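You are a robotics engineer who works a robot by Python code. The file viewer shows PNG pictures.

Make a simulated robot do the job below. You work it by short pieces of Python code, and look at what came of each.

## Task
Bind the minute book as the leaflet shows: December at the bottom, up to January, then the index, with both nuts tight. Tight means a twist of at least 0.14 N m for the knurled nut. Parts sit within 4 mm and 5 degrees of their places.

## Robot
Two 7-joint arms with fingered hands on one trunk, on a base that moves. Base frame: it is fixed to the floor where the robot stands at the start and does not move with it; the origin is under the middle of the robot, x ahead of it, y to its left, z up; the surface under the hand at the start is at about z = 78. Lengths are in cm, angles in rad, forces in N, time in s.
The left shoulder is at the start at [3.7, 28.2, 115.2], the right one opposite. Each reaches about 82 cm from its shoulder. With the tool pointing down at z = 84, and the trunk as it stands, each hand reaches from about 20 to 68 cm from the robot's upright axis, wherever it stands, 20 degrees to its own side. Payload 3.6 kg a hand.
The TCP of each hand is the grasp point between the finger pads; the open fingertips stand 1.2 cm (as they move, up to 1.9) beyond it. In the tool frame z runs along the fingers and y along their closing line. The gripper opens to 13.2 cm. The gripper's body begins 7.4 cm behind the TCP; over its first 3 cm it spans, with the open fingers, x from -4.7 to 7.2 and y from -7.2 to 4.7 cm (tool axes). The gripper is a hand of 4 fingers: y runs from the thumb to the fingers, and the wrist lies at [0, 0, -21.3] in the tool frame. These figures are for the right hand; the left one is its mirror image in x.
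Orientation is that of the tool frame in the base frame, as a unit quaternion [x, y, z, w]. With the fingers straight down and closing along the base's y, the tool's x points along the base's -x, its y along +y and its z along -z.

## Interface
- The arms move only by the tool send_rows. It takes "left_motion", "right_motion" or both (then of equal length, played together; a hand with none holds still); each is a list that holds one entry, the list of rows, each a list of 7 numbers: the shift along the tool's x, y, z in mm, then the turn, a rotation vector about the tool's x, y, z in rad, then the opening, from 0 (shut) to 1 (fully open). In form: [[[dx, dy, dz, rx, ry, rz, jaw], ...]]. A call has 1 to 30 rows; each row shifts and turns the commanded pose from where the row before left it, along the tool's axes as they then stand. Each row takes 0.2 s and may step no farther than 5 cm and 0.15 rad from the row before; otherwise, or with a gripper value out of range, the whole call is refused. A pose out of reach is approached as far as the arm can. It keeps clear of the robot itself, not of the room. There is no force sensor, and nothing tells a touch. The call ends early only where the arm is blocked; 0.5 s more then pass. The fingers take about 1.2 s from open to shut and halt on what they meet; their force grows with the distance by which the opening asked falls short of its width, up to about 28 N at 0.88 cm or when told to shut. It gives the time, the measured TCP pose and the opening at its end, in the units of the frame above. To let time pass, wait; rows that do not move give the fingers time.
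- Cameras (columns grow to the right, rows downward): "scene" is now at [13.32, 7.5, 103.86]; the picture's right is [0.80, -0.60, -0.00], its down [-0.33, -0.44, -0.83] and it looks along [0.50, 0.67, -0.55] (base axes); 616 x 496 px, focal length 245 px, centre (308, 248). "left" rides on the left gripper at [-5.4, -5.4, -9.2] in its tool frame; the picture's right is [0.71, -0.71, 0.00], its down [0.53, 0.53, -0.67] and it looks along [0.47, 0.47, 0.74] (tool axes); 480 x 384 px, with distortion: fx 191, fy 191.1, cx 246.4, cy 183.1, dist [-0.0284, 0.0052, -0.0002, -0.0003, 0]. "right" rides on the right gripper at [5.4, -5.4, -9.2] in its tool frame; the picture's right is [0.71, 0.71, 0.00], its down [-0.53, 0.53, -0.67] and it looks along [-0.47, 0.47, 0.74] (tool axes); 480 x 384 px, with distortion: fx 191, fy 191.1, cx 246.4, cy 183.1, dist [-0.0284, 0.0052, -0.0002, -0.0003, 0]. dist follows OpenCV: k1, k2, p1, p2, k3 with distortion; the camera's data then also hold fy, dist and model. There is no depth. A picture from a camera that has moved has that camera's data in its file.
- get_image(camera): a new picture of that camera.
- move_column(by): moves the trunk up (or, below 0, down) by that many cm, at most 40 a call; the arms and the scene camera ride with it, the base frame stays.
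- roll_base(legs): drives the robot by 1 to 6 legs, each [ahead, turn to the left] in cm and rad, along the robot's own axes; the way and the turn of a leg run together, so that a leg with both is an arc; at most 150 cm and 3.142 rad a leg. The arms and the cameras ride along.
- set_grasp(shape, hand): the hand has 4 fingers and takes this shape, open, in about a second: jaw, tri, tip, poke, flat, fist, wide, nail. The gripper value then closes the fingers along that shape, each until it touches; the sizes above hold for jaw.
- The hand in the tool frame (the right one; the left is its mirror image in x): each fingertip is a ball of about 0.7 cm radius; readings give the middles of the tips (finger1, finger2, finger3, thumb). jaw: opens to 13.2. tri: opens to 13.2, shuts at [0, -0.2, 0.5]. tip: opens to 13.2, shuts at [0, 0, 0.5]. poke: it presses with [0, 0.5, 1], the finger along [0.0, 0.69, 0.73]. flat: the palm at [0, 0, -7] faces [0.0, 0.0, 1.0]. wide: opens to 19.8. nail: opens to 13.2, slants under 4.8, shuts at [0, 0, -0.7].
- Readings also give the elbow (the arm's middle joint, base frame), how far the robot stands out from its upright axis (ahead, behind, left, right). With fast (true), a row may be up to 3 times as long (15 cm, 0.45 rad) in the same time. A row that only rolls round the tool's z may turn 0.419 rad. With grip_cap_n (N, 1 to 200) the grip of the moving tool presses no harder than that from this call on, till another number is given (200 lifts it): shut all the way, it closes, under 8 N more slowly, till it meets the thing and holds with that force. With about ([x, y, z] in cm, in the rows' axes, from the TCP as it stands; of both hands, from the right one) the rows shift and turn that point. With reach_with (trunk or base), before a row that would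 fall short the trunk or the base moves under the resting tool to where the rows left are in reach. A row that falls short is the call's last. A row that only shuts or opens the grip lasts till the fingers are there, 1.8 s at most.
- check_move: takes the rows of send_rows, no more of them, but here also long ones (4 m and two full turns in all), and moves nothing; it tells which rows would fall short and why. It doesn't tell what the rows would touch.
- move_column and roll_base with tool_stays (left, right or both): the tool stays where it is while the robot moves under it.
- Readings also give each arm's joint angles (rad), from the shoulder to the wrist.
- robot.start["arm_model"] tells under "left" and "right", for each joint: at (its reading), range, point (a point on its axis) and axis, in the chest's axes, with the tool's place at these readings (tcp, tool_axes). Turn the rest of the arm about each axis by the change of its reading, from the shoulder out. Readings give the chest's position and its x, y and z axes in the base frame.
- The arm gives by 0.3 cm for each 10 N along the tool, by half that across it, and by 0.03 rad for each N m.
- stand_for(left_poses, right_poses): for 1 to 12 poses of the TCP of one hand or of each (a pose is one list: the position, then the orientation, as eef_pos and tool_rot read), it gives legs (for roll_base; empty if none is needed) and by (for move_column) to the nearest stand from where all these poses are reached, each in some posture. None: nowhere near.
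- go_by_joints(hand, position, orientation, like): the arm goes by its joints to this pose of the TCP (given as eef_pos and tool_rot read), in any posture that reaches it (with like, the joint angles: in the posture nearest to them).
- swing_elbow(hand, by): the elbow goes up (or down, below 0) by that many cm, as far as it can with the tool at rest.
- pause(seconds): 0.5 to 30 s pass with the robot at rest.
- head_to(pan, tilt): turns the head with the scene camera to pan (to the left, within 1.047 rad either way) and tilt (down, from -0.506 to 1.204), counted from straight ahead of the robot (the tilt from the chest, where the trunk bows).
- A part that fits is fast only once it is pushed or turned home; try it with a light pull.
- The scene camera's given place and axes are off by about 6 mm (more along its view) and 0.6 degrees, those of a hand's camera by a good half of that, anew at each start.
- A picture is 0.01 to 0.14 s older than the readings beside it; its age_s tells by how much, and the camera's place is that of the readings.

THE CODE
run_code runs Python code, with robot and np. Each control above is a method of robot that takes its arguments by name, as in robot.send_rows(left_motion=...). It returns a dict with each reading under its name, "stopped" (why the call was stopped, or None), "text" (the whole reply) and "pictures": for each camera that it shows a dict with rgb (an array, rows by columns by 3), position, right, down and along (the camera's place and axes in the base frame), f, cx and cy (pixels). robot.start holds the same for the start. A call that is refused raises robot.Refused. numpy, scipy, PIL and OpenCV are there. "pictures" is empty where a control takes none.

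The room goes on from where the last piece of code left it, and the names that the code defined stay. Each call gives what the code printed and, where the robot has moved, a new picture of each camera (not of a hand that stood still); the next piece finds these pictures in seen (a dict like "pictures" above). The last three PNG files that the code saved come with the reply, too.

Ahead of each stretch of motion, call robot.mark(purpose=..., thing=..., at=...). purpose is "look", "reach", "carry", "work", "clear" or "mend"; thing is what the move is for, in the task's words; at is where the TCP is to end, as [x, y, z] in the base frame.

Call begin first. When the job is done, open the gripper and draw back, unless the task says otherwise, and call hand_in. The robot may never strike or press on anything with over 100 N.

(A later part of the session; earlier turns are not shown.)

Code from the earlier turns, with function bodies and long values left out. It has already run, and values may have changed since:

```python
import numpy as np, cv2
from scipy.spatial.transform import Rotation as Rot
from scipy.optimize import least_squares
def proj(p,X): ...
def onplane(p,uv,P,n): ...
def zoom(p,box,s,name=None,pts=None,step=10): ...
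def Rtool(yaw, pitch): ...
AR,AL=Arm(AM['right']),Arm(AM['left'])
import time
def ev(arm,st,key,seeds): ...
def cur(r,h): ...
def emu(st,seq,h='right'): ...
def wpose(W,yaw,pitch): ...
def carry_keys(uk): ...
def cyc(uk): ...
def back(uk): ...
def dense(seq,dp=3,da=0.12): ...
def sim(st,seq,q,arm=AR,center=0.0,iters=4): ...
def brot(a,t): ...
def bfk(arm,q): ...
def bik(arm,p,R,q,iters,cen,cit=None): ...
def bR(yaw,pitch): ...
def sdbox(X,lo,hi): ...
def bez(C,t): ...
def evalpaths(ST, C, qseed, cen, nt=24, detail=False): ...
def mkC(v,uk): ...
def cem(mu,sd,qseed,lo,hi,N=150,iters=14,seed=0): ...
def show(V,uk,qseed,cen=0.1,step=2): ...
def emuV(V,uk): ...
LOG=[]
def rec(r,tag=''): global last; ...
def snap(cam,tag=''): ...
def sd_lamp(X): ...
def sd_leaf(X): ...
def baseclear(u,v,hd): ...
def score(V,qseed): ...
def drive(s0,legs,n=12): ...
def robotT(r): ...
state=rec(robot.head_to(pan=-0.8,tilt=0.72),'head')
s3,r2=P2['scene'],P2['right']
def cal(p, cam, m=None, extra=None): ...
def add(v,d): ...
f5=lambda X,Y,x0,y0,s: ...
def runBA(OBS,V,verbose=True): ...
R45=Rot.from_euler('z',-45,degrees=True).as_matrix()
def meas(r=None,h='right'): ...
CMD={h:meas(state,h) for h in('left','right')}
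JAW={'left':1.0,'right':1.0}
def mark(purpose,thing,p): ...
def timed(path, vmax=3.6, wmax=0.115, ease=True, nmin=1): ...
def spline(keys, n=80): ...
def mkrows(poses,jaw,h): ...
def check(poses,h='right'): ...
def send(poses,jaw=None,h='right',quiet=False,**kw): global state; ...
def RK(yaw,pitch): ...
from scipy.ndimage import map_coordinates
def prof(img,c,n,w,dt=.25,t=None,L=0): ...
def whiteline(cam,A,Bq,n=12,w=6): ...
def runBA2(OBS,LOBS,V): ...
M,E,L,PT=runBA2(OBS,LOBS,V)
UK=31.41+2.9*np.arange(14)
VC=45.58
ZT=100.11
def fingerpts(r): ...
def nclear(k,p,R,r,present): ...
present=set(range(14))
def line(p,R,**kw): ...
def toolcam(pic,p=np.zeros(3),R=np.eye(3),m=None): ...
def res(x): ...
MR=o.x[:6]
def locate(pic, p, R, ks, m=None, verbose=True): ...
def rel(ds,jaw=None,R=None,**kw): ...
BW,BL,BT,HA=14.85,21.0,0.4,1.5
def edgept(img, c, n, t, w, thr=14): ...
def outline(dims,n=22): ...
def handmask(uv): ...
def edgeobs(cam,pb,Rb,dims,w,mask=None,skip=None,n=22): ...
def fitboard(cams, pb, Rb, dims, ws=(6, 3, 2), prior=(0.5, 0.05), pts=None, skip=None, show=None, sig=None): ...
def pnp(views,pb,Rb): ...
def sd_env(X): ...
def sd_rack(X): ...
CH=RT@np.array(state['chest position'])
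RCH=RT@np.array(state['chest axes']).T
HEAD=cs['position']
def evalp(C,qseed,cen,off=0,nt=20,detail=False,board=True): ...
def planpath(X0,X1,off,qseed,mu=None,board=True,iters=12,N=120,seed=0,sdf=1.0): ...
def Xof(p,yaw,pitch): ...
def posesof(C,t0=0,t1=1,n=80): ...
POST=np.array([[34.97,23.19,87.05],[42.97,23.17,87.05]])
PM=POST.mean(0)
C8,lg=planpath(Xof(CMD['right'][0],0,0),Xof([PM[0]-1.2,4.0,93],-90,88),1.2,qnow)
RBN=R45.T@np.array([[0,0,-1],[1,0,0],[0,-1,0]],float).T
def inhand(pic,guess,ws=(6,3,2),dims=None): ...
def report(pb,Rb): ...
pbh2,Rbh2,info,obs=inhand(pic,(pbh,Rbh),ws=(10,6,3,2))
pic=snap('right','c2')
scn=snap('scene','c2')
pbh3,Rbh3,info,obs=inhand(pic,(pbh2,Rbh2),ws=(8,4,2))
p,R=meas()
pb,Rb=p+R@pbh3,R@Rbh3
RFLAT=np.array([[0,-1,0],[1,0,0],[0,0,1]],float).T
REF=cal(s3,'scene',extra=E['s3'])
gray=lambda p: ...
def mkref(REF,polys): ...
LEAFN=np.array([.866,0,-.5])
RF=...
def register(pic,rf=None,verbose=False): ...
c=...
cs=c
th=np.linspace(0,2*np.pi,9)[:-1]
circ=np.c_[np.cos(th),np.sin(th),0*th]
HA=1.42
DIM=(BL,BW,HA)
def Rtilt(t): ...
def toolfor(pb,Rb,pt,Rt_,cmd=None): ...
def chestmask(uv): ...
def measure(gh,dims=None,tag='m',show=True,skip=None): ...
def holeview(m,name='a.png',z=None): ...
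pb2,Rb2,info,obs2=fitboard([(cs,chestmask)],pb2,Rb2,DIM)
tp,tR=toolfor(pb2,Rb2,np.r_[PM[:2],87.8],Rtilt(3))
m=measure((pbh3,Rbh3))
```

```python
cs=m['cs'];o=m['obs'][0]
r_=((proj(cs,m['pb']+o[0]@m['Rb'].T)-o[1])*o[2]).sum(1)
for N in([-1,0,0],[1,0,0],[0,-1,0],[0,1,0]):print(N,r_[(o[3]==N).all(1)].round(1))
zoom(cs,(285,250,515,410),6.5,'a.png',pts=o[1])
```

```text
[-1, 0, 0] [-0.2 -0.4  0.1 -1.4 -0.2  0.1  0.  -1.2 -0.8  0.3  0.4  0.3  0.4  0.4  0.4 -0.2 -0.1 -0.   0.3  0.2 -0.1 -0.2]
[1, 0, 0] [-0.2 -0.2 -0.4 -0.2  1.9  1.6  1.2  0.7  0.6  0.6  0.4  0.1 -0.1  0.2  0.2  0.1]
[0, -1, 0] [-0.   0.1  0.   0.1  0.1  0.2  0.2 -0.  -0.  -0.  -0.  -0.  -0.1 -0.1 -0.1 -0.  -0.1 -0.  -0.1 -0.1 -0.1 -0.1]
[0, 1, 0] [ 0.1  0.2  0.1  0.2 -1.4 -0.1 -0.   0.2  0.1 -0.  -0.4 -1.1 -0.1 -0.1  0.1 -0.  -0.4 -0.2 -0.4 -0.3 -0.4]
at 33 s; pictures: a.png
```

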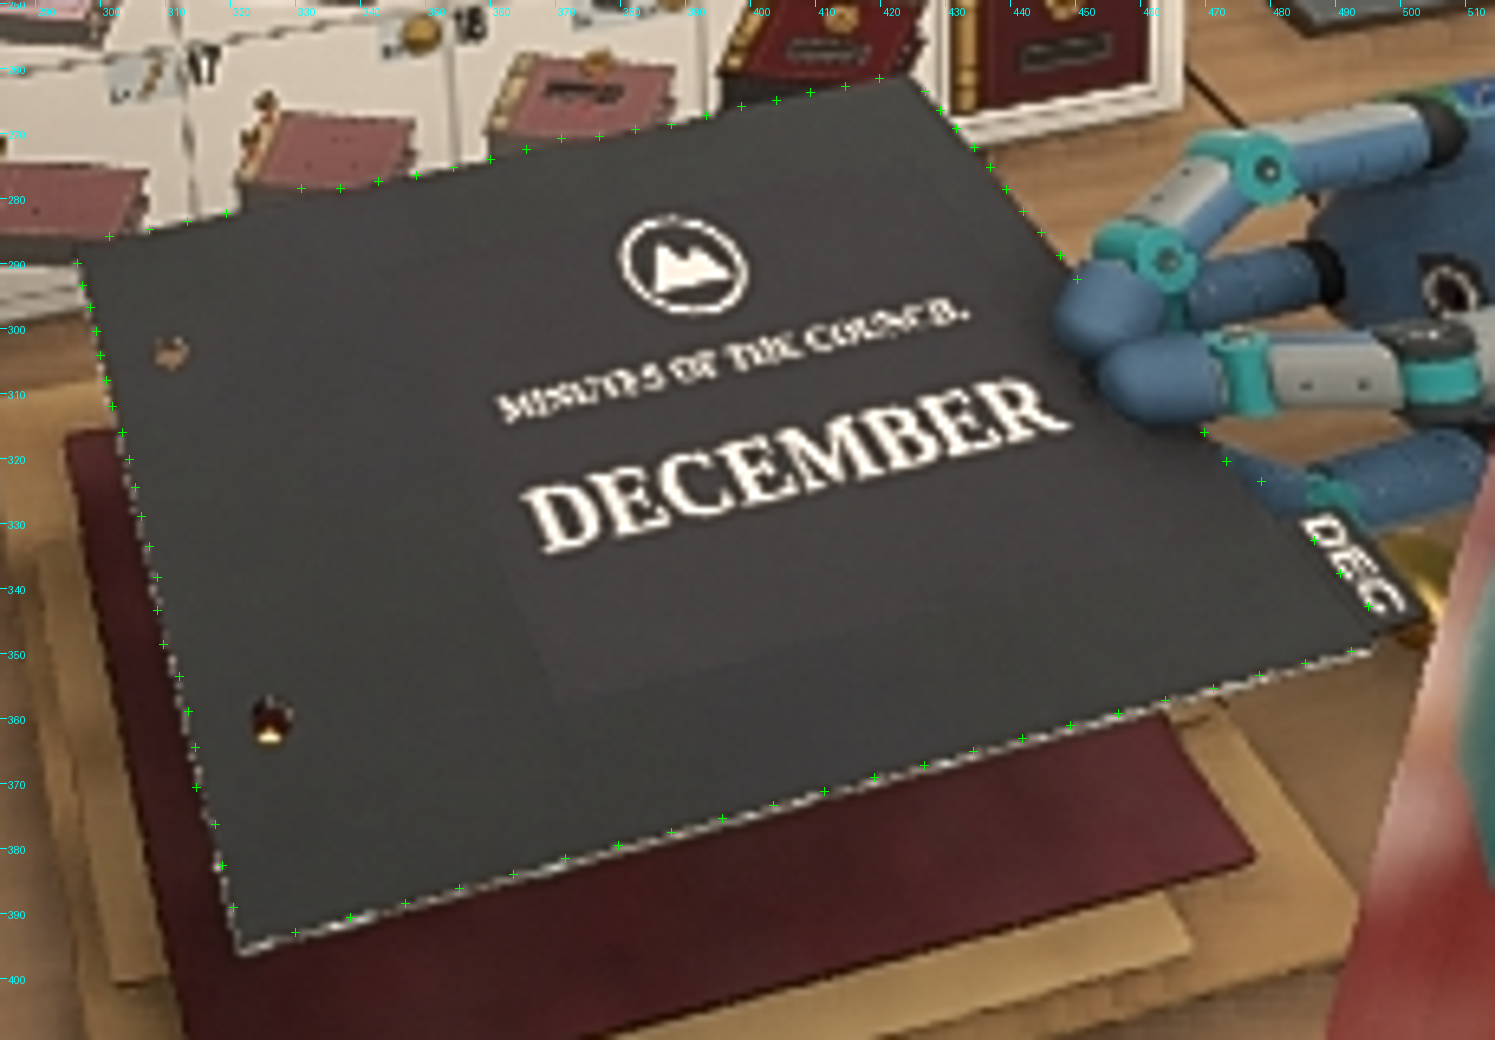

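```python
from scipy.special import ndtr
def bandpt(img,c,n,t,wd,w,L=3,sig=.55):
    s,g=prof(img,c,n,w+3+wd/2,dt=.25,t=t,L=L);best=None;errs=[];cs_=np.arange(-w,w+.01,.1)
    for s1 in cs_:
        k=(s>s1-2.8)&(s<s1+wd+2.5);a=ndtr((s[k]-s1)/sig);b=ndtr((s[k]-s1-wd)/sig)
        A=np.c_[1-a,a-b,b] if wd>.15 else np.c_[1-a,a]
        co=np.linalg.lstsq(A,g[k],rcond=None)[0]
        if wd>.15:
            co[1]=np.clip(co[1].mean(),90,270)*np.array([1.04,1,.93])
        e=((A@co-g[k])**2).mean();v0=g[k].var(0).mean();errs.append((e+6)/(v0+6))
    errs=np.array(errs);i=errs.argmin()
    if errs[i]>.45 or i in(0,len(cs_)-1):return None
    return cs_[i]
def holept(cam,pb,Rb,Y,r=.37,w=1.5):
    img=cam['rgb'].astype(float);th=np.linspace(0,2*np.pi,33)[:-1];cc=np.c_[np.cos(th),np.sin(th),0*th];c0=proj(cam,pb+Rb@[0,Y,0])
    ring=lambda rr:proj(cam,pb+(cc*rr+[0,Y,0])@Rb.T)
    smp=lambda q:np.stack([map_coordinates(img[...,j],[q[:,1],q[:,0]],order=1) for j in range(3)],1)
    A=np.median(np.vstack([smp(ring(.8)),smp(ring(.95))]),0);qi=np.vstack([ring(r*.85),ring(r*.7)]);qo=np.vstack([ring(r*1.25),ring(r*1.45)]);best=(-1e9,None)
    for dx in np.arange(-w,w+.01,.15):
        for dy in np.arange(-w,w+.01,.15):
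            d=np.array([dx,dy]);f=lambda q:np.minimum(np.linalg.norm(smp(q+d)-A,axis=1),45).mean()
            s=f(qi)-f(qo)
            if s>best[0]:best=(s,d)
    return c0+best[1],best[0]
def scenefit(cs,pbH,RbH,dims,thick=BT,white=True,sp=(.25,.25,.12),sr=.004,skipY=(),p0=None,holes=True):
    img=cs['rgb'].astype(float);pb,Rb=(pbH if p0 is None else p0),RbH
    for w in(3.5,1.3):
        ob=[]
        for X,t,N in outline(dims,14):
            if N[0]>0 and any(a<X[1]<b for a,b in skipY):continue
            c=proj(cs,pb+Rb@X)
            if c[0]>503:continue
            tt=proj(cs,pb+Rb@(X+.1*t))-c;tt/=np.linalg.norm(tt);nn=np.array([-tt[1],tt[0]])
            if nn@(proj(cs,pb+Rb@(X+.1*N))-c)<0:nn=-nn
            wd=max(0,nn@(proj(cs,pb+Rb@(X-[0,0,thick]))-c))
            if not white and wd>0:X=X-[0,0,thick];c=c+nn*wd;wd=0
            e=bandpt(img,c,nn,tt,wd,w)
            if e is not None:ob.append((X,c+nn*e,nn,N))
        X,uv,nn,NN=[np.array([a[i] for a in ob]) for i in range(4)]
        hs=[(Y,)+holept(cs,pb,Rb,Y) for Y in(-4,4)] if w<2 and holes else []
        def f(x,parts=False):
            p=pbH+x[:3];R=Rot.from_rotvec(x[3:]).as_matrix()@RbH
            r=((proj(cs,p+X@R.T)-uv)*nn).sum(1);rh=[proj(cs,p+R@[0,Y,0])-q for Y,q,s in hs if s>8]
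            if parts:return r,rh
            return np.concatenate([r/.35]+[a/.2 for a in rh]+[x[:3]/sp,x[3:]/np.array([sr,sr,.008])])
        x=least_squares(f,np.r_[pb-pbH,0,0,0],loss='soft_l1').x;pb=pbH+x[:3];Rb=Rot.from_rotvec(x[3:]).as_matrix()@RbH
    r,rh=f(x,True)
    return pb,Rb,[(int(k.sum()),float(np.median(r[k]).round(2)) if k.any() else None) for k in[(NN==N).all(1) for N in([-1,0,0],[1,0,0],[0,-1,0],[0,1,0])]]+[a.round(2).tolist() for a in rh]
ang=lambda Rb:np.degrees(Rot.from_matrix(Rb@RFLAT.T).as_rotvec())
pc=[r for tg,r in LOG if tg=='c2' and 'scene' in r['pictures']][0]['pictures']['scene'];cs_c2=register(pc)
t0=time.time()
for c_,pH,RH in((cs_c2,pb,Rb),(m['cs'],m['pbH'],m['RbH'])):
    print('hand',pH,ang(RH))
    for sp,sr in(((.5,.5,1),.05),((.5,.5,1),.004),((.5,.5,.1),.004)):
        a,b,i=scenefit(c_,pH+[0,.3,0],RH,DIM,sp=sp,sr=sr,skipY=[(-7.5,1.5)]);print('  ',a,ang(b),i)
print(time.time()-t0)
```

```text
hand [38.55 23.23 92.97] [-1.19  1.3   0.89]
   [38.45 23.57 93.25] [-0.99  1.86  0.92] [(14, -0.07), (5, -0.06), (12, 0.01), (14, -0.01), [-0.27, -0.05], [-0.53, 0.06]]
   [38.5  23.55 93.16] [-1.07  1.54  0.89] [(14, -0.08), (5, -0.09), (12, -0.01), (14, 0.04), [-0.38, 0.01], [-0.56, 0.15]]
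   [38.52 23.55 93.13] [-1.11  1.46  0.87] [(14, -0.12), (5, -0.11), (12, -0.03), (14, 0.02), [-0.38, 0.11], [-0.42, 0.11]]
hand [39.15 22.73 87.27] [-3.35 -0.36  0.01]
   [39.16 23.16 87.57] [-3.25 -0.1  -0.02] [(14, -0.08), (6, -0.02), (14, 0.04), (12, -0.01), [-0.36, -1.04], [-0.79, 0.03]]
   [39.18 23.16 87.52] [-3.32 -0.3  -0.06] [(14, -0.07), (6, -0.08), (14, 0.05), (12, -0.0), [-0.34, -0.96], [-0.83, 0.1]]
   [39.2  23.15 87.47] [-3.4  -0.39 -0.08] [(14, -0.11), (6, -0.1), (14, 0.04), (12, -0.02), [-0.35, -0.97], [-0.68, 0.11]]
9.001192808151245
at 33 s; pictures: none, as the robot has not moved
```

```python
HA=1.5;DIM=(BL,BW,HA);POST=np.array([[34.98,23.16,87.05],[42.98,23.15,87.05]]);PM=POST.mean(0);OFFH=np.array([0,.37,.22])
def measure(gh,skipY,dims=None,tag='m',show=True,**kw):
    dims=dims or DIM
    pic=snap('right',tag);scn=snap('scene',tag);pbh,Rbh,info,obs=inhand(pic,gh,ws=(8,4,2),dims=dims)
    p,R=meas();pb,Rb=p+R@pbh,R@Rbh;cs=register(scn)
    pb2,Rb2,info2=scenefit(cs,pb+OFFH,Rb,dims,skipY=skipY,**kw)
    if show:
        report(pbh,Rbh);print(' hand ',pb,ang(Rb),info)
        print(' scene',pb2,ang(Rb2),'off',pb2-pb,info2)
    return dict(gh=(pbh,Rbh),pb=pb2,Rb=Rb2,pbH=pb,RbH=Rb,cs=cs,pic=pic,obsH=obs,info=info2)
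m=measure(m['gh'],[(-7.5,1.5)],holes=False)
def bmove(m,targets,jaw=None,**kw):
    return send([toolfor(m['pb'],m['Rb'],np.r_[PM[:2],z],Rtilt(t)) for z,t in targets],jaw,**kw)
bmove(m,[(87.55,3.3),(87.3,3.4),(86.8,3.7),(86.2,4.2),(85.7,4.6)])
m=measure(m['gh'],[(-7.5,1.5)],holes=False);holeview(m);zoom(m['pic'],(180,55,320,115),9,'b.png')
```

```text
holes in hand [ 0.88 -0.31 18.95] edge [ 1.23 -0.11 -0.55] tilt deg [ 0.59 -1.04  1.14]
 hand  [39.15 22.64 87.28] [-3.34 -0.38 -0.01] [[(13, -0.09), (4, -0.07), (21, 0.02), (21, 0.01)]]
 scene [39.19 23.09 87.52] [-3.33 -0.29 -0.08] off [0.04 0.44 0.24] [(14, -0.04), (6, -0.07), (14, -0.0), (12, 0.04)]
t=33.9 n=5 at [37.82  3.88 86.86] dp [ 0.06  0.12 -0.04] drot(mrad) [ 4.01  0.91 -2.57] w 0.47 q [-0.759, 0.604, 0.04, 1.546, 2.424, -1.314, 0.047] chest 128.29
holes in hand [ 0.9  -0.32 18.94] edge [ 1.2  -0.11 -0.55] tilt deg [ 0.61 -0.89  1.04]
 hand  [39.06 22.76 85.51] [-4.51 -0.12 -0.15] [[(15, -0.01), (4, -0.03), (21, 0.06), (15, 0.08)]]
 scene [39.02 23.22 85.65] [-4.73  0.19 -0.36] off [-0.04  0.46  0.14] [(14, -0.14), (6, -0.03), (14, -0.0), (14, 0.04)]
at 34 s; pictures: scene, right, a.png, b.png
```

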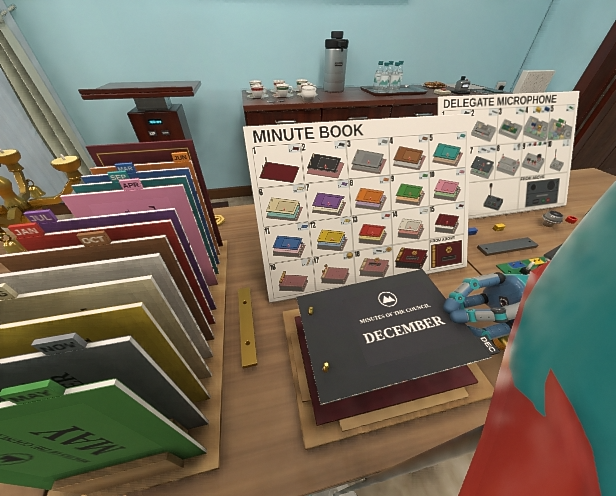

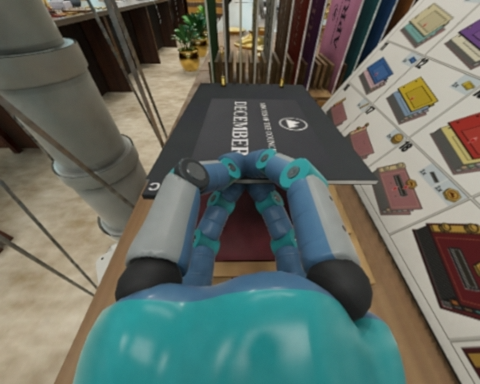

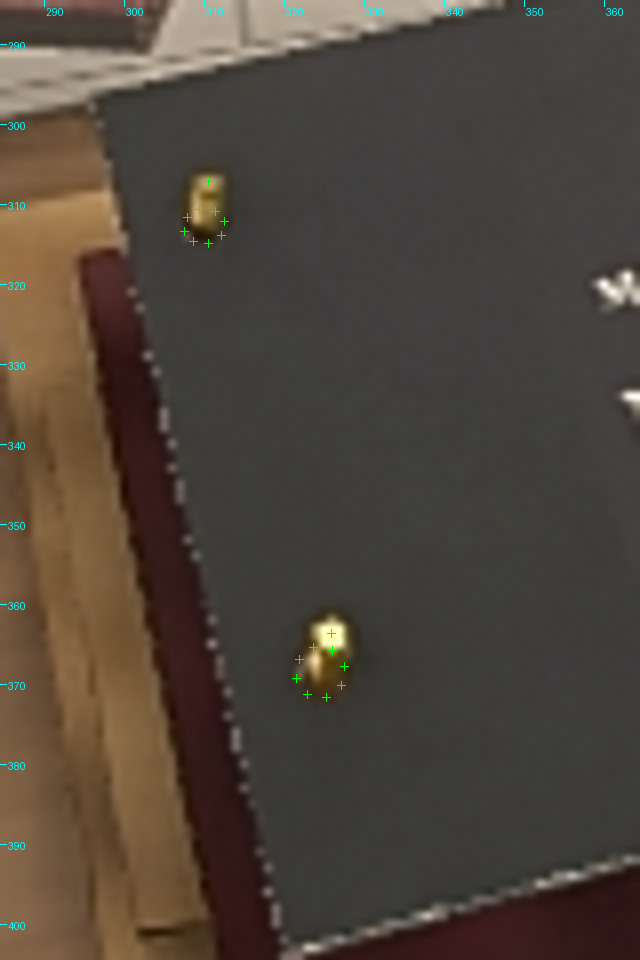

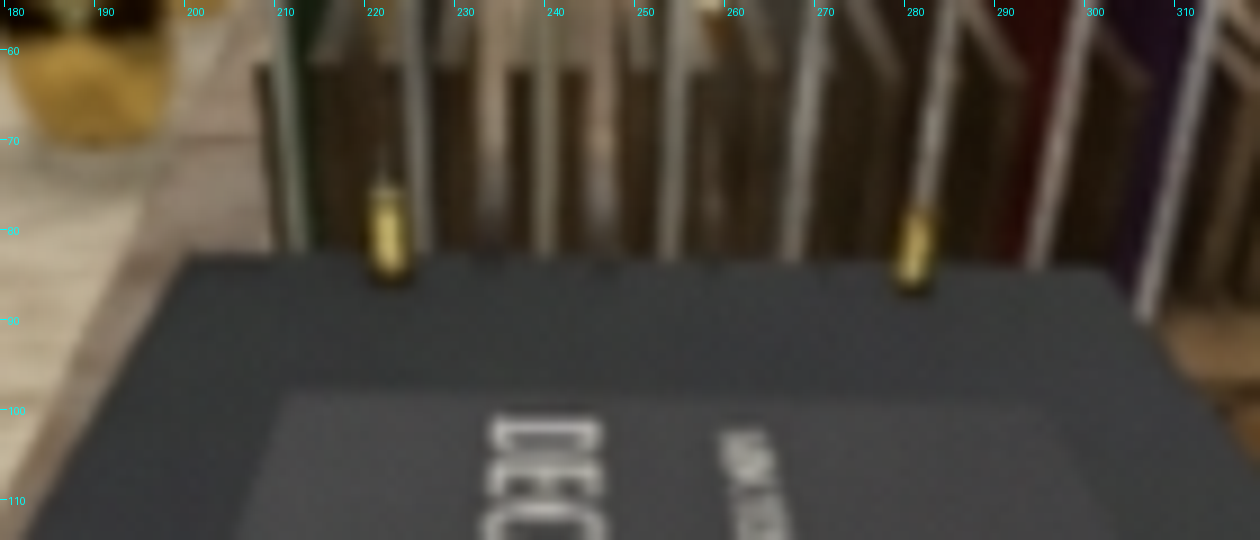

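```python
PM=np.array([39.0,23.19,87.05]);STACK=79.55
def release_path(uT,stack,Q0,phi0,edge_v=3.75):
    out=[];jw=[]
    def pose(Q,phi,lat):
        R=Rtool(-90,90-phi);return np.array(Q)-.5*R[:,2]-lat*R[:,1],R@R45
    qv=edge_v+1.25;zl=stack+1.05;dz=Q0[2]-zl
    for (v,z,phi,w) in[(Q0[1]+.1,Q0[2]-.05,phi0+1,.9),(qv,Q0[2]-.2*dz,phi0+5,1.7),(qv,Q0[2]-.42*dz,phi0+11,2.1),(qv,Q0[2]-.64*dz,phi0+17,2.3),(qv,Q0[2]-.85*dz,phi0+22,2.3),(qv-.3,zl,32,2.3),(qv-1.2,zl,33,2.3),(qv-2.3,zl,33,2.3),(qv-3.5,zl+.05,33,2.3),(qv-4.6,zl+.4,33,2.3)]:
        out.append(pose([uT,v,z],phi,max(.6,(w+1.4)/2*.707)));jw.append(w/13.2)
    return out,jw
def lower_path(m,stack,z0=None):
    z0=m['pb'][2] if z0 is None else z0;t0=-ang(m['Rb'])[0];t1=7.0;z1=stack+4.05+.2-19*np.sin(np.radians(t1))
    n=max(2,int(np.ceil((z0-z1)/.9)));return [toolfor(m['pb'],m['Rb'],np.r_[PM[:2],z0+(z1-z0)*f],Rtilt(t0+(t1-t0)*f)) for f in np.arange(1,n+1)/n]
def fclear(poses,jw,stack):
    o=[]
    for (p,R),j in zip(poses,jw):
        X=fingerpts(max(.8,(j*13.2+1.4)/2))@R.T+p
        o.append(min(sdbox(X,[31.4,2.2,0],[46.6,25,stack]).min(),sdbox(X,[29,-.3,0],[49,27,79.65]).min(),X[:,2].min()-78.8)-.72)
    return np.array(o)
lp=lower_path(m,STACK);p,R=lp[-1];Rn=R@R45.T;Q0=p+.5*Rn[:,2]+.6*Rn[:,1];phi0=np.degrees(np.arcsin(-Rn[2,2]))
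rp,jw=release_path(p[0],STACK,Q0,phi0);print(p,Q0,phi0,fclear(lp+rp,[0]*len(lp)+jw,STACK),check(lp+rp))
send(lp)
m=measure(m['gh'],[(-7.5,1.5)],holes=False)
```

```text
[37.86  3.79 83.5 ] [37.88  4.2  82.84] 7.6010661768584376 [3.45 2.81 2.16 1.51 0.86 1.05 1.1  1.04 0.76 0.46 0.2  0.23 0.23 0.28 0.63] every row is in reach
t=35.4 n=5 at [37.74  3.86 83.46] dp [-0.12  0.08 -0.04] drot(mrad) [ 2.4  -1.12 -1.99] w 0.47 q [-0.7, 0.597, -0.007, 1.436, 2.398, -1.311, -0.005] chest 128.24
holes in hand [ 0.95 -0.38 18.99] edge [ 1.21 -0.09 -0.51] tilt deg [ 0.84 -0.78  1.33]
 hand  [38.9  22.73 81.4 ] [-6.64 -0.14  0.11] [[(20, -0.06), (4, -0.02), (21, 0.02), (17, 0.05)]]
 scene [38.97 23.11 81.54] [-6.66 -0.08  0.01] off [0.07 0.37 0.15] [(14, -0.02), (6, 0.0), (14, 0.0), (14, 0.0)]
at 35 s; pictures: scene, right
```

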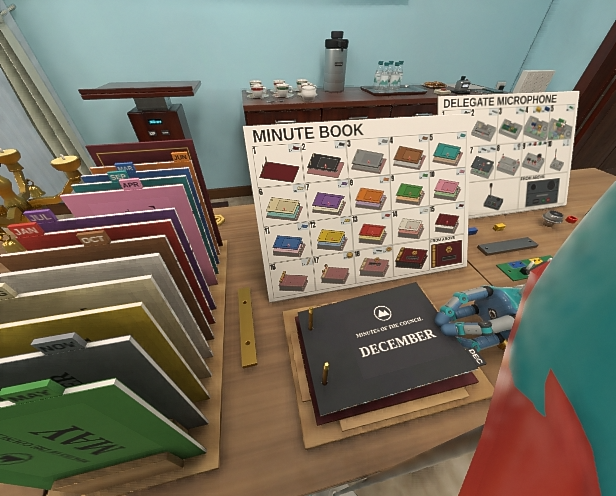

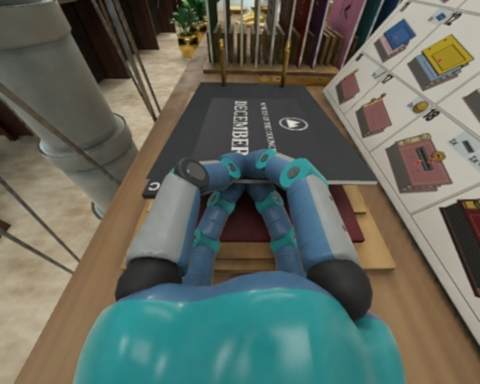

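```python
mark('clear','December board',[37.9,0,82])
rp,jw=release_path(p[0],STACK-.1,Q0,phi0,edge_v=3.35)
send(rp,jw)
sn=snap('scene','rel');zoom(sn,(270,260,520,460),6,'a.png');zoom(snap('right','rel'),(60,0,420,260),4,'b.png',step=20)
```

```text
t=37.7 n=10 at [37.78  0.25 82.3 ] dp [-0.09 -0.05  0.03] drot(mrad) [ 0.64 -5.33 -3.02] w 2.27 q [-0.876, 0.789, -0.002, 1.747, 2.145, -0.901, 0.278] chest 128.24
at 38 s; pictures: scene, right, a.png, b.png
```

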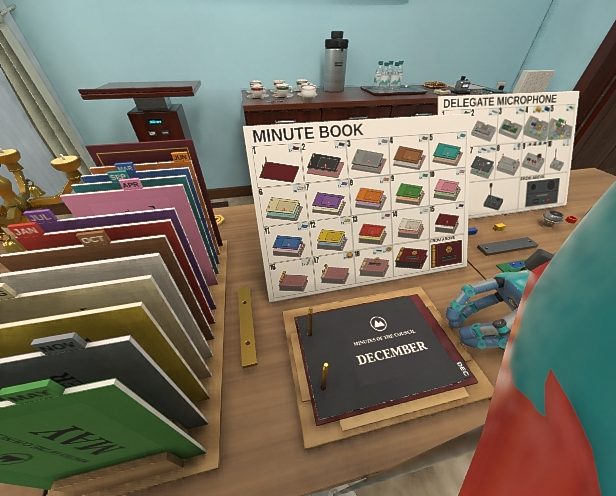

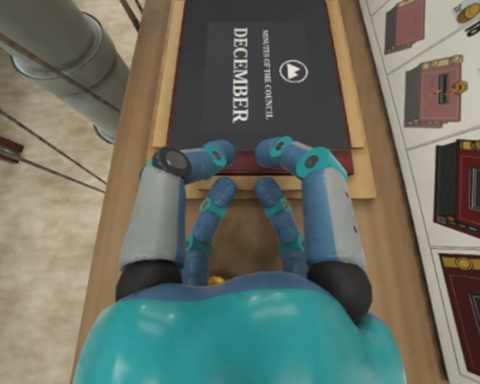

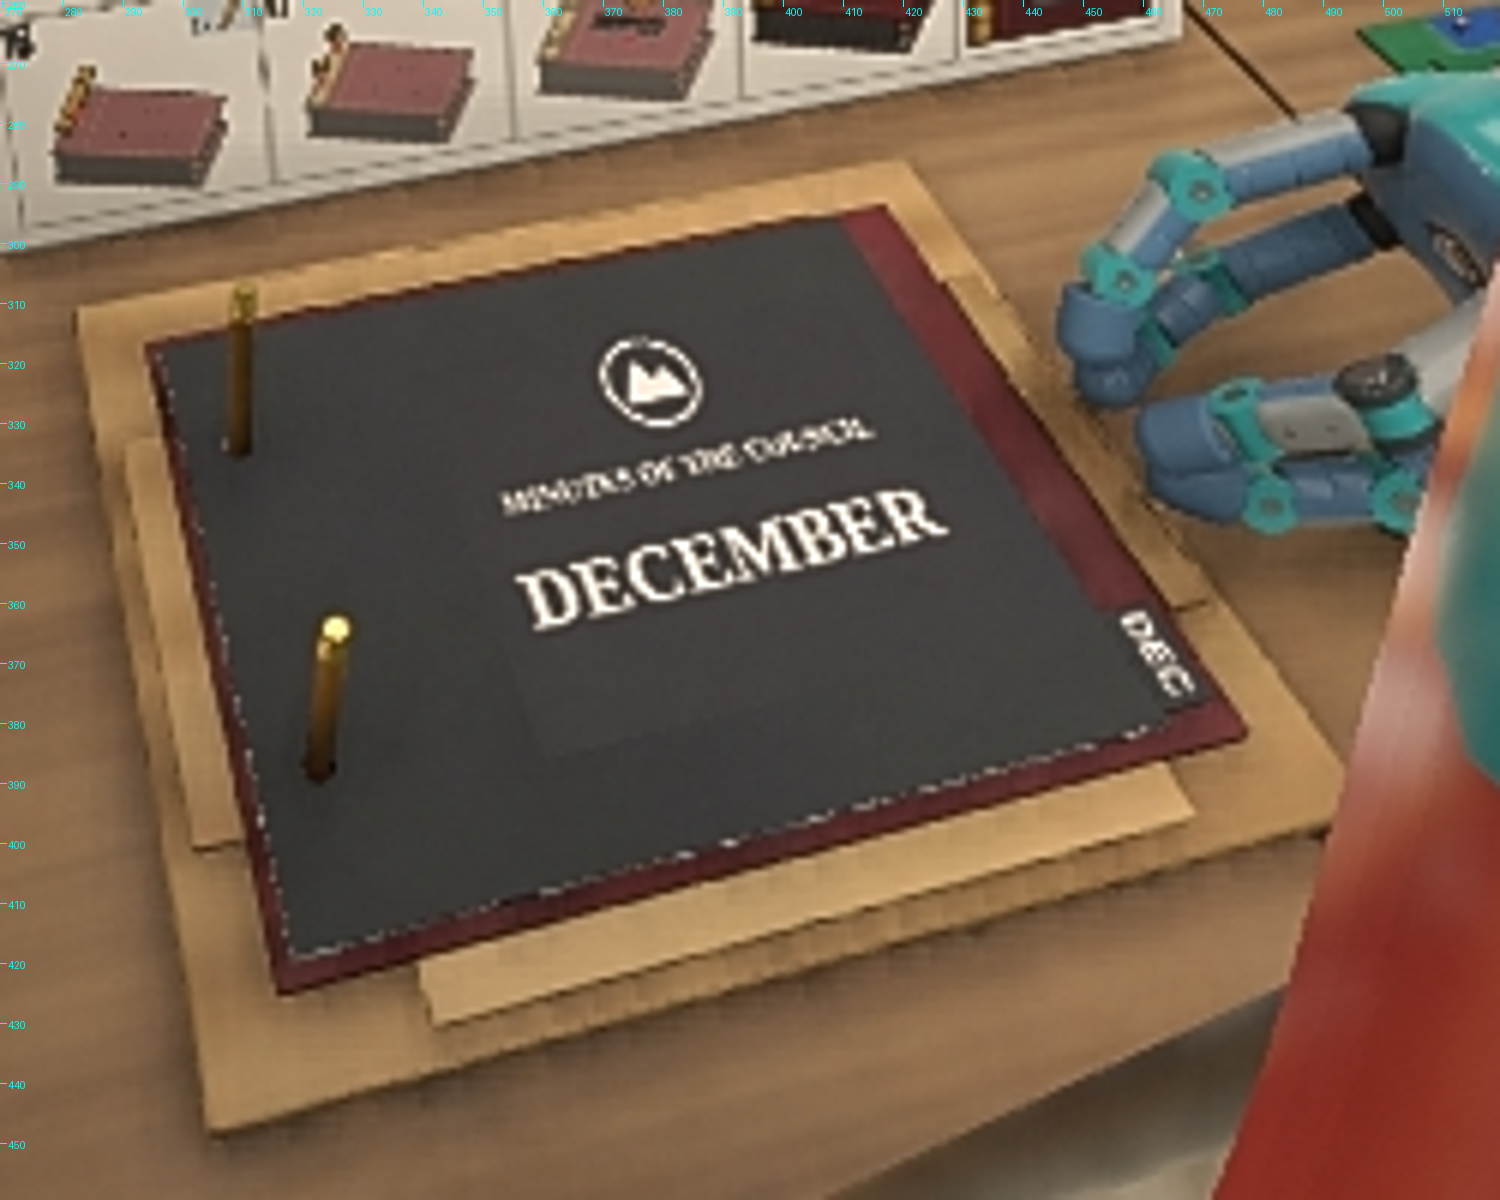

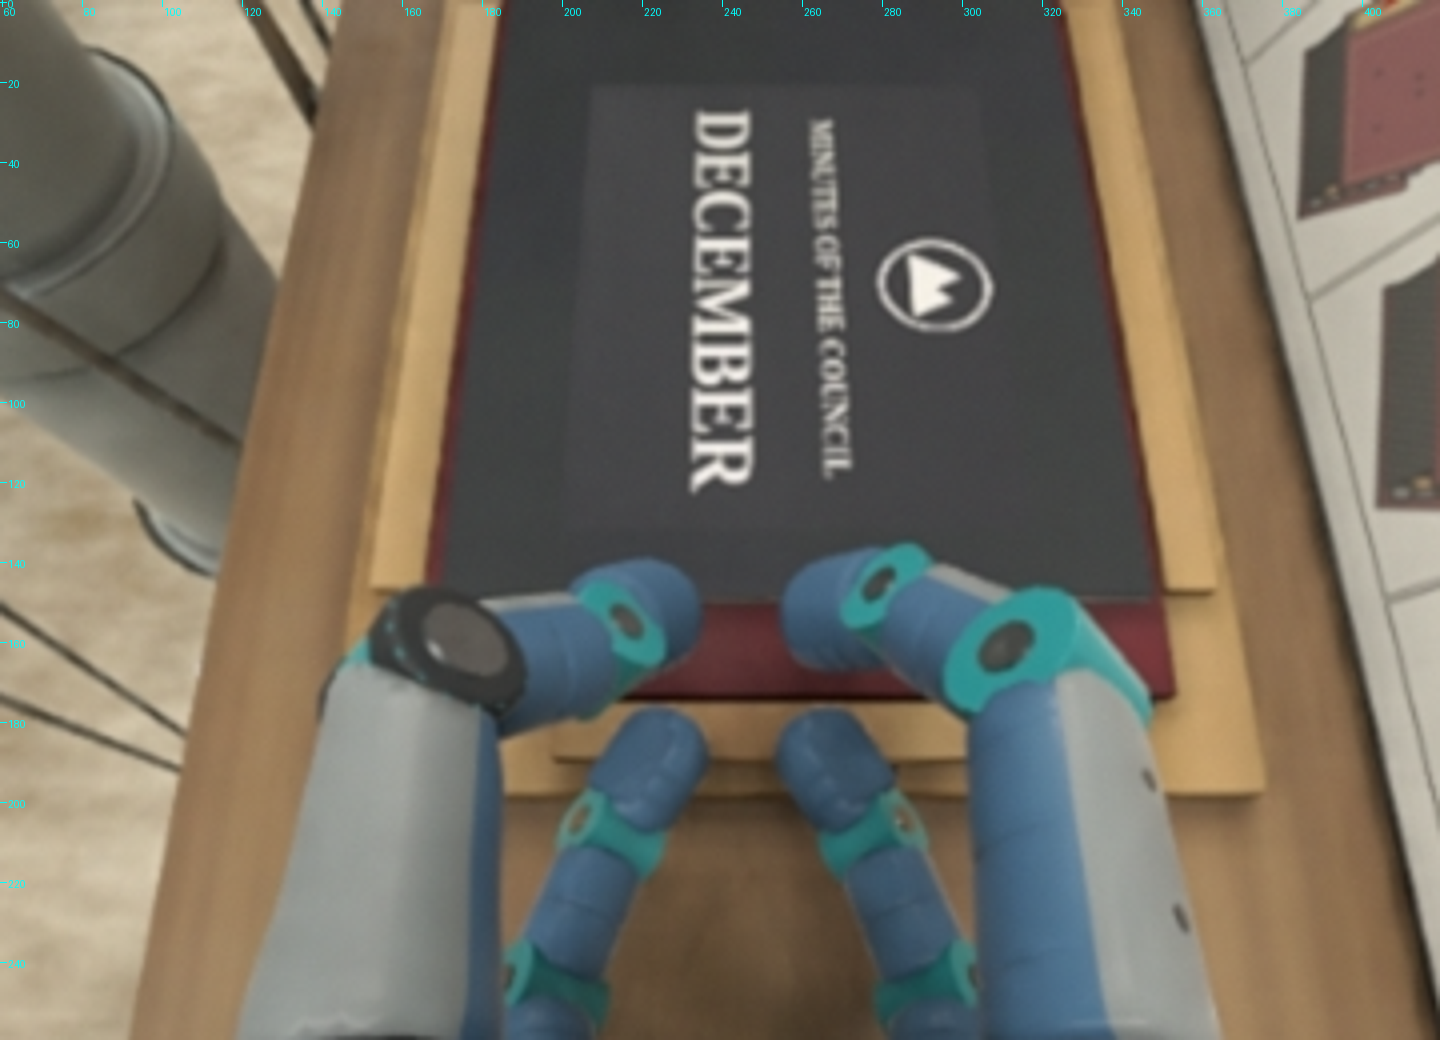

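```python
def evalr(C,qseed,cen,nt=20,detail=False):
    N=len(C);q=np.tile(qseed,(N,1));marg=np.full(N,9.);err=np.zeros(N);clr=np.full(N,99.);L=np.zeros(N);q2=np.zeros(N);log=[];Lc=np.zeros(N)
    HP=np.array([[0,-7.6,-10],[0,0,-4],[0,0,-10],[0,0,-21.3],[0,0,-.5]]);HRr=np.array([3,4.5,5.5,5,2.5])
    for i,t in enumerate(np.linspace(1,0,nt)):
        X=bez(C,t);R=bR(X[:,3],X[:,4]);p=X[:,:3]+21.3*R[:,:,2]
        qn,e,Ps=bik(AR,(p-CH)@RCH,RCH.T@R@R45,q,3,cen)
        if i:L+=np.linalg.norm(qn-q,axis=1);Lc+=np.linalg.norm(p-pp,axis=1)
        pp=p;q=qn;m_=np.minimum(q-AR.lim[:,0],AR.lim[:,1]-q);marg=np.minimum(marg,m_.min(1));err=np.maximum(err,e);q2=np.maximum(q2,q[:,1])
        Pw=Ps@RCH.T+CH;arm=np.stack([Pw[:,3],(Pw[:,3]+Pw[:,5])/2,(Pw[:,3]+Pw[:,1])/2],1)
        cl=np.minimum(np.minimum(sd_env(arm),sd_rack(arm)),sdbox(arm,[26,-99,0],[200,200,79])).min(1)-6
        Pn=p[:,None]+np.einsum('nij,kj->nki',R,HP)
        d=np.minimum(sd_env(Pn),sd_rack(Pn)+3*max(0,1-t/.16))
        d=np.minimum(d,np.linalg.norm(Pn-HEAD,axis=-1)-7);d=np.minimum(d,np.linalg.norm(Pn[...,:2]-CH[:2],axis=-1)-15)
        d=np.minimum(d,np.minimum(np.minimum(sdbox(Pn,[31,2,0],[47,25,STACK+.5]),sdbox(Pn,[34,22,0],[44,24,87])),Pn[...,2]-80)+max(0,5*(1-i/4)))
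        cl=np.minimum(cl,(d-HRr).min(1));clr=np.minimum(clr,cl)
        if detail:log.append((X,q,Pw,e,cl,p))
    return (marg,err,clr,L,q2,Lc)+((log,) if detail else ())
def planback(X0,X1,qseed,mu=None,iters=12,N=120,seed=0,sdf=1.0):
    rng=np.random.default_rng(seed)
    if mu is None:mu=np.r_[X0+[5,-2,12,-15,5],[68,40,130,-30,70],[50,-10,102,-85,80]]
    sd=np.array([5,7,4,15,12]*3,float)*sdf
    def mk(Vv):
        C=np.zeros((len(Vv),5,5));C[:,0]=X0;C[:,4]=X1;C[:,1:4]=Vv.reshape(-1,3,5);return C
    for it in range(iters):
        Vv=mu+sd*rng.standard_normal((N,15));Vv[0]=mu;C=mk(Vv)
        marg,err,clr,L,q2,Lc=evalr(np.concatenate([C,C]),qseed,np.r_[np.zeros(N),np.full(N,.15)])
        Y=np.array([bez(C,t) for t in np.linspace(0,1,15)]);over=np.maximum(Y[:,:,4].max(0)-70,0)+np.maximum(-Y[:,:,4].min(0),0)+np.maximum(-92-Y[:,:,3].min(0),0)+np.maximum(Y[:,:,3].max(0)-2,0)
        s=(np.minimum(marg,.22)*4-np.minimum(err,20)*.3+np.minimum(clr-3.0,0)*.3-L*.06-np.maximum(q2-1.4,0)*1.5-Lc*.006).reshape(2,N).min(0)-over*.01
        o=np.argsort(-s)[:N//8];mu=Vv[o].mean(0);sd=.6*Vv[o].std(0)+.42*sd
    C=mk(Vv[o[:1]]);r=evalr(C,qseed,np.array([.1]),detail=True);print('back: marg,err,clr,L,q2,Lc',np.array([a[0] for a in r[:6]]))
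    return C,r[6]
def curX():
    p,R=CMD['right'];Rn=R@R45.T;z=Rn[:,2];return Xof(p,np.degrees(np.arctan2(Rn[1,0],Rn[0,0]))-90,np.degrees(np.arccos(-z[2])))
present.discard(8);STACK=79.95
k,gv=1,49.15;print(nclear(k,np.array([UK[k],gv,99.7]),RK(0,0),1.65,present),curX())
Cb,lg=planback(Xof([UK[k],gv,105],0,0),curX(),np.array(state['right_joint angles']),iters=15)
for X,q,Pw,e,cl,p in lg[::2]+lg[-1:]:print(X[0].round(0),p[0].round(0),q[0],Pw[0,3].round(0),cl.round(1))
def backposes(Cb,zh):
    ps=posesof(Cb,1,0);ps[0]=CMD['right'];p,R=ps[-1]
    return timed(ps+[(np.r_[p[:2],z],R) for z in np.linspace(p[2],zh,8)[1:]])
bp=backposes(Cb,102.3);print(len(bp),check(bp))
```

```text
{0: 0.06, 2: 0.06} [ 37.86 -17.57  93.87 -90.    57.  ]
back: marg,err,clr,L,q2,Lc [ 0.28  0.    3.04  3.42  0.97 57.29]
[ 38. -18.  94. -90.  57.] [38.  0. 82.] [-0.87  0.78 -0.    1.74  2.14 -0.91  0.28] [ 18. -24. 114.] [4.9]
[ 44. -10.  95. -72.  65.] [38.  9. 86.] [-0.66  0.88 -0.13  1.84  2.09 -1.04  0.38] [ 25. -23. 112.] [5.6]
[ 49.  -0. 100. -54.  69.] [37. 16. 92.] [-0.38  0.96 -0.28  1.97  2.05 -1.15  0.59] [ 32. -21. 111.] [5.9]
[ 53.  10. 106. -38.  68.] [37. 22. 98.] [-0.03  0.96 -0.43  2.05  2.01 -1.29  0.83] [ 40. -16. 109.] [7.]
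[ 54.  19. 112. -24.  63.] [ 37.  27. 102.] [ 0.33  0.88 -0.57  2.04  1.99 -1.41  1.04] [ 47.  -8. 109.] [6.9]
[ 53.  28. 118. -15.  54.] [ 37.  32. 105.] [ 0.63  0.76 -0.69  1.99  1.93 -1.51  1.17] [ 52.  -0. 111.] [3.7]
[ 51.  35. 122.  -8.  42.] [ 36.  37. 107.] [ 0.88  0.64 -0.81  1.92  1.83 -1.58  1.26] [ 54.   7. 115.] [3.]
[ 46.  40. 126.  -4.  29.] [ 36.  41. 107.] [ 1.09  0.53 -0.94  1.87  1.69 -1.61  1.33] [ 55.  13. 118.] [3.4]
[ 41.  44. 127.  -2.  15.] [ 35.  44. 107.] [ 1.25  0.41 -1.06  1.81  1.56 -1.63  1.42] [ 54.  19. 122.] [3.1]
[ 36.  48. 127.  -1.   4.] [ 35.  48. 106.] [ 1.38  0.3  -1.18  1.73  1.45 -1.64  1.47] [ 52.  23. 124.] [4.2]
[ 34.  49. 126.   0.   0.] [ 34.  49. 105.] [ 1.42  0.23 -1.23  1.67  1.41 -1.63  1.47] [ 50.  25. 125.] [4.5]
24 every row is in reach
at 38 s; pictures: scene
```

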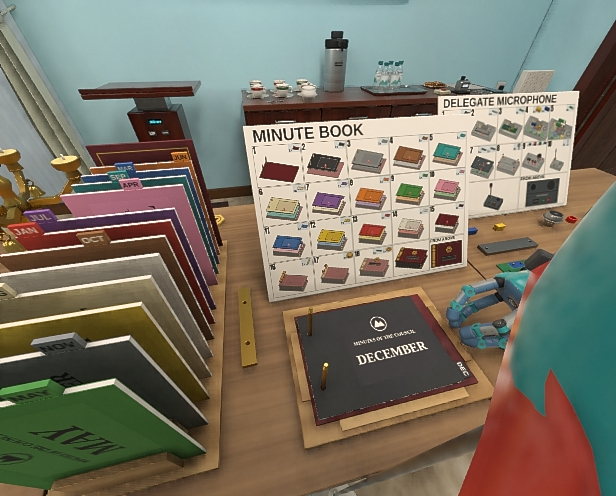

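```python
print(fclear(bp[:6],[.17]*6,STACK))
mark('reach','November board',[UK[k],gv,99.7])
send(bp,jaw=[1.95/13.2]*len(bp))
pic=snap('right','hov');ph,Rh=locate(pic,*meas(),sorted(present-{13,7}),m=MR);print(ph,1000*Rot.from_matrix(Rh@RK(0,0).T).as_rotvec())
zoom(pic,(100,80,390,260),5,'a.png',pts=proj(toolcam(pic,ph,Rh,MR),[[UK[j],v,ZT] for j in range(5) for v in(38.17,53)]))
```

```text
[0.83 1.26 2.46 3.98 5.76 7.73]
t=43.0 n=24 at [ 33.98  49.21 102.4 ] dp [-0.33  0.06  0.1 ] drot(mrad) [-3.82 -2.32 -2.02] w 1.91 q [1.318, 0.19, -1.203, 1.649, 1.3, -1.679, 1.45] chest 128.3
locate [-0.04 -0.   -0.11] [ 0.26  1.27 -0.93] {0: (13, -0.03), 1: (4, 0.01), 2: (4, 0.13), 3: (2, 0.07), 4: (10, -0.04), 5: (12, 0.01), 6: (8, -0.06)}
[ 33.94  49.21 102.29] [-3.57 -1.05 -2.95]
at 43 s; pictures: scene, right, a.png
```

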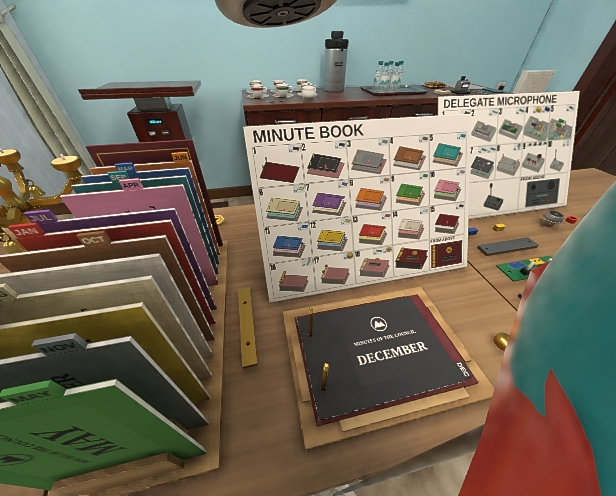

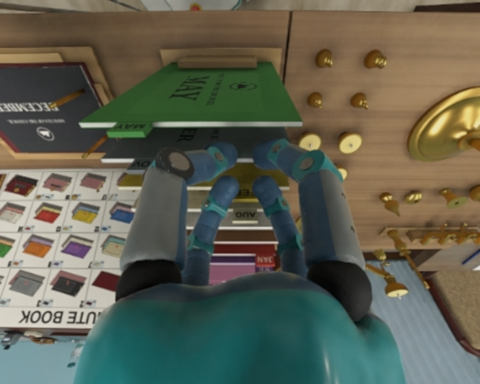

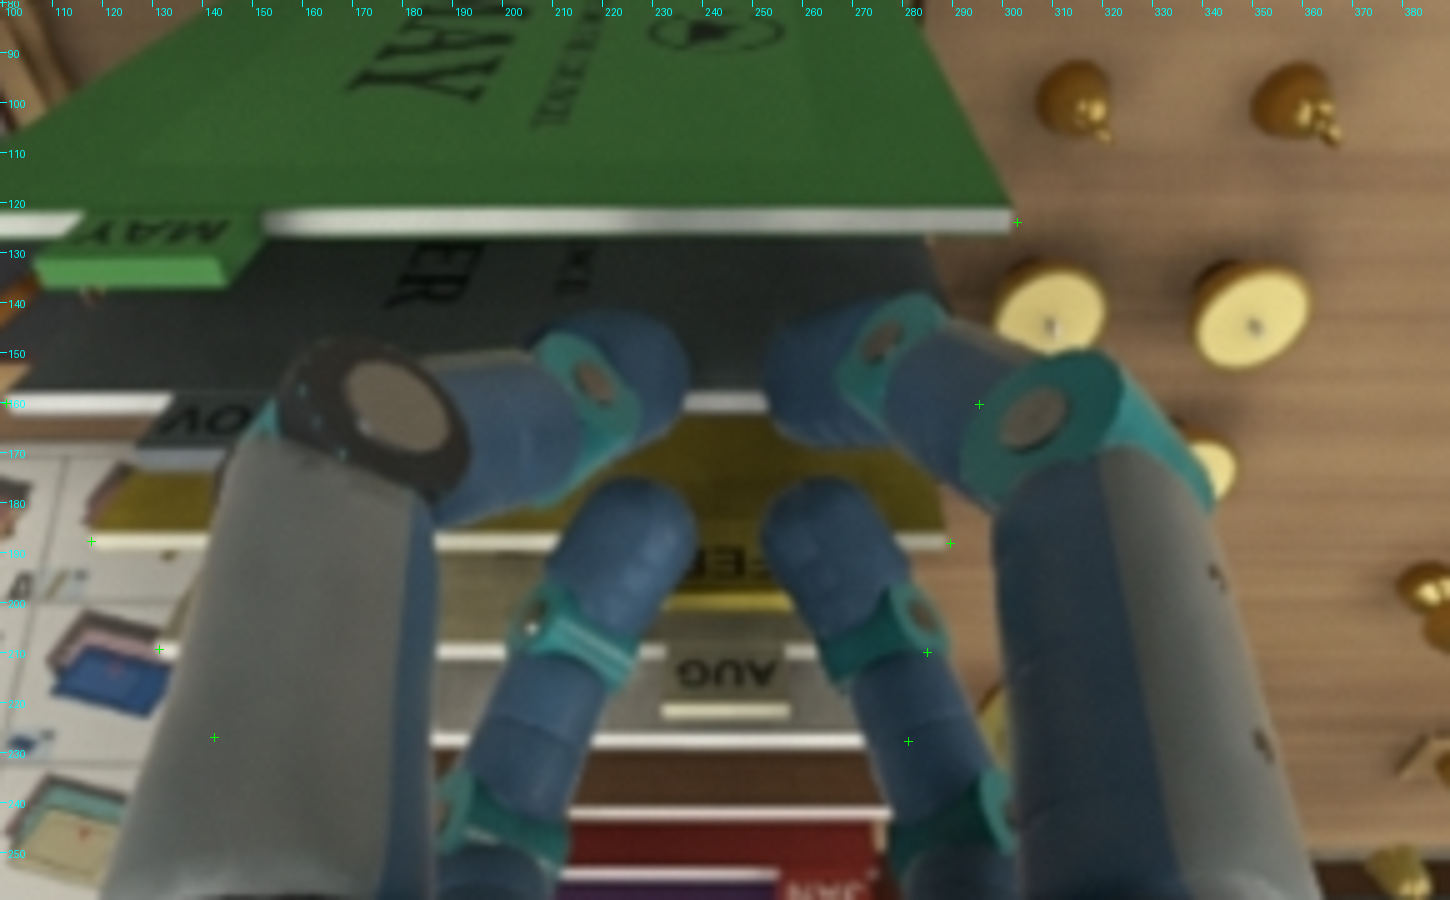

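```python
def descend_close(k,gv,ph,zg=99.7,du=0):
    d=np.array([UK[k]+du,gv,zg])-ph
    ds=[np.r_[d[:2],d[2]*f] for f in(.12,.45,.8,1,1)]
    rel(ds+[ds[-1]],jaw=[JAW['right']]*5+[0.0]);print(state['right_fingertips'])
def lift(k,gv,name,h=23.6):
    mark('carry',name,[PM[0]-(VC-gv),4,84])
    p0,R0=CMD['right'];send([(p0+[0,0,d*h/23.6],R0) for d in (.6,2.2,5,8.6,12.6,16.6,20,22.5,23.6)])
    pic=snap('right','lift');pbh,Rbh,info,obs=inhand(pic,(R45.T@[VC-gv,-.2,19.0],RBN),ws=(8,4,2));report(pbh,Rbh);print(info,state['right_fingertips'])
    zoom(pic,(40,40,440,240),3.5,'a.png',pts=obs[0][1],step=20);return pbh,Rbh
descend_close(k,gv,ph)
if 0.3<state['right_width']<0.8: gh=lift(k,gv,'November board')
```

```text
t=45.7 n=6 at [34.55 49.15 99.71] dp [-0.14  0.06 -0.  ] drot(mrad) [-3.82 -2.32 -2.02] w 0.57 q [1.278, 0.192, -1.241, 1.627, 1.257, -1.637, 1.422] chest 128.3
[[0.75, -0.04, 0.48], [0.0, 0.97, 0.34], [-0.86, 0.01, 0.54], [0.0, -0.7, 0.36]]
t=47.9 n=9 at [ 34.55  49.11 123.4 ] dp [-0.13  0.02  0.09] drot(mrad) [-1.06 -1.69 -3.97] w 0.57 q [1.82, 0.351, -1.093, 1.576, 1.826, -1.747, 1.442] chest 128.35
holes in hand [-3.43 -0.79 19.12] edge [-3.64 -0.2  -0.37] tilt deg [1.73 0.6  0.87]
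[[(19, 0.11), (7, -0.01), (16, -0.02), (14, -0.04)]] [[0.75, -0.04, 0.48], [0.0, 0.97, 0.34], [-0.83, 0.02, 0.41], [0.0, -0.7, 0.36]]
at 48 s; pictures: scene, right, a.png
```

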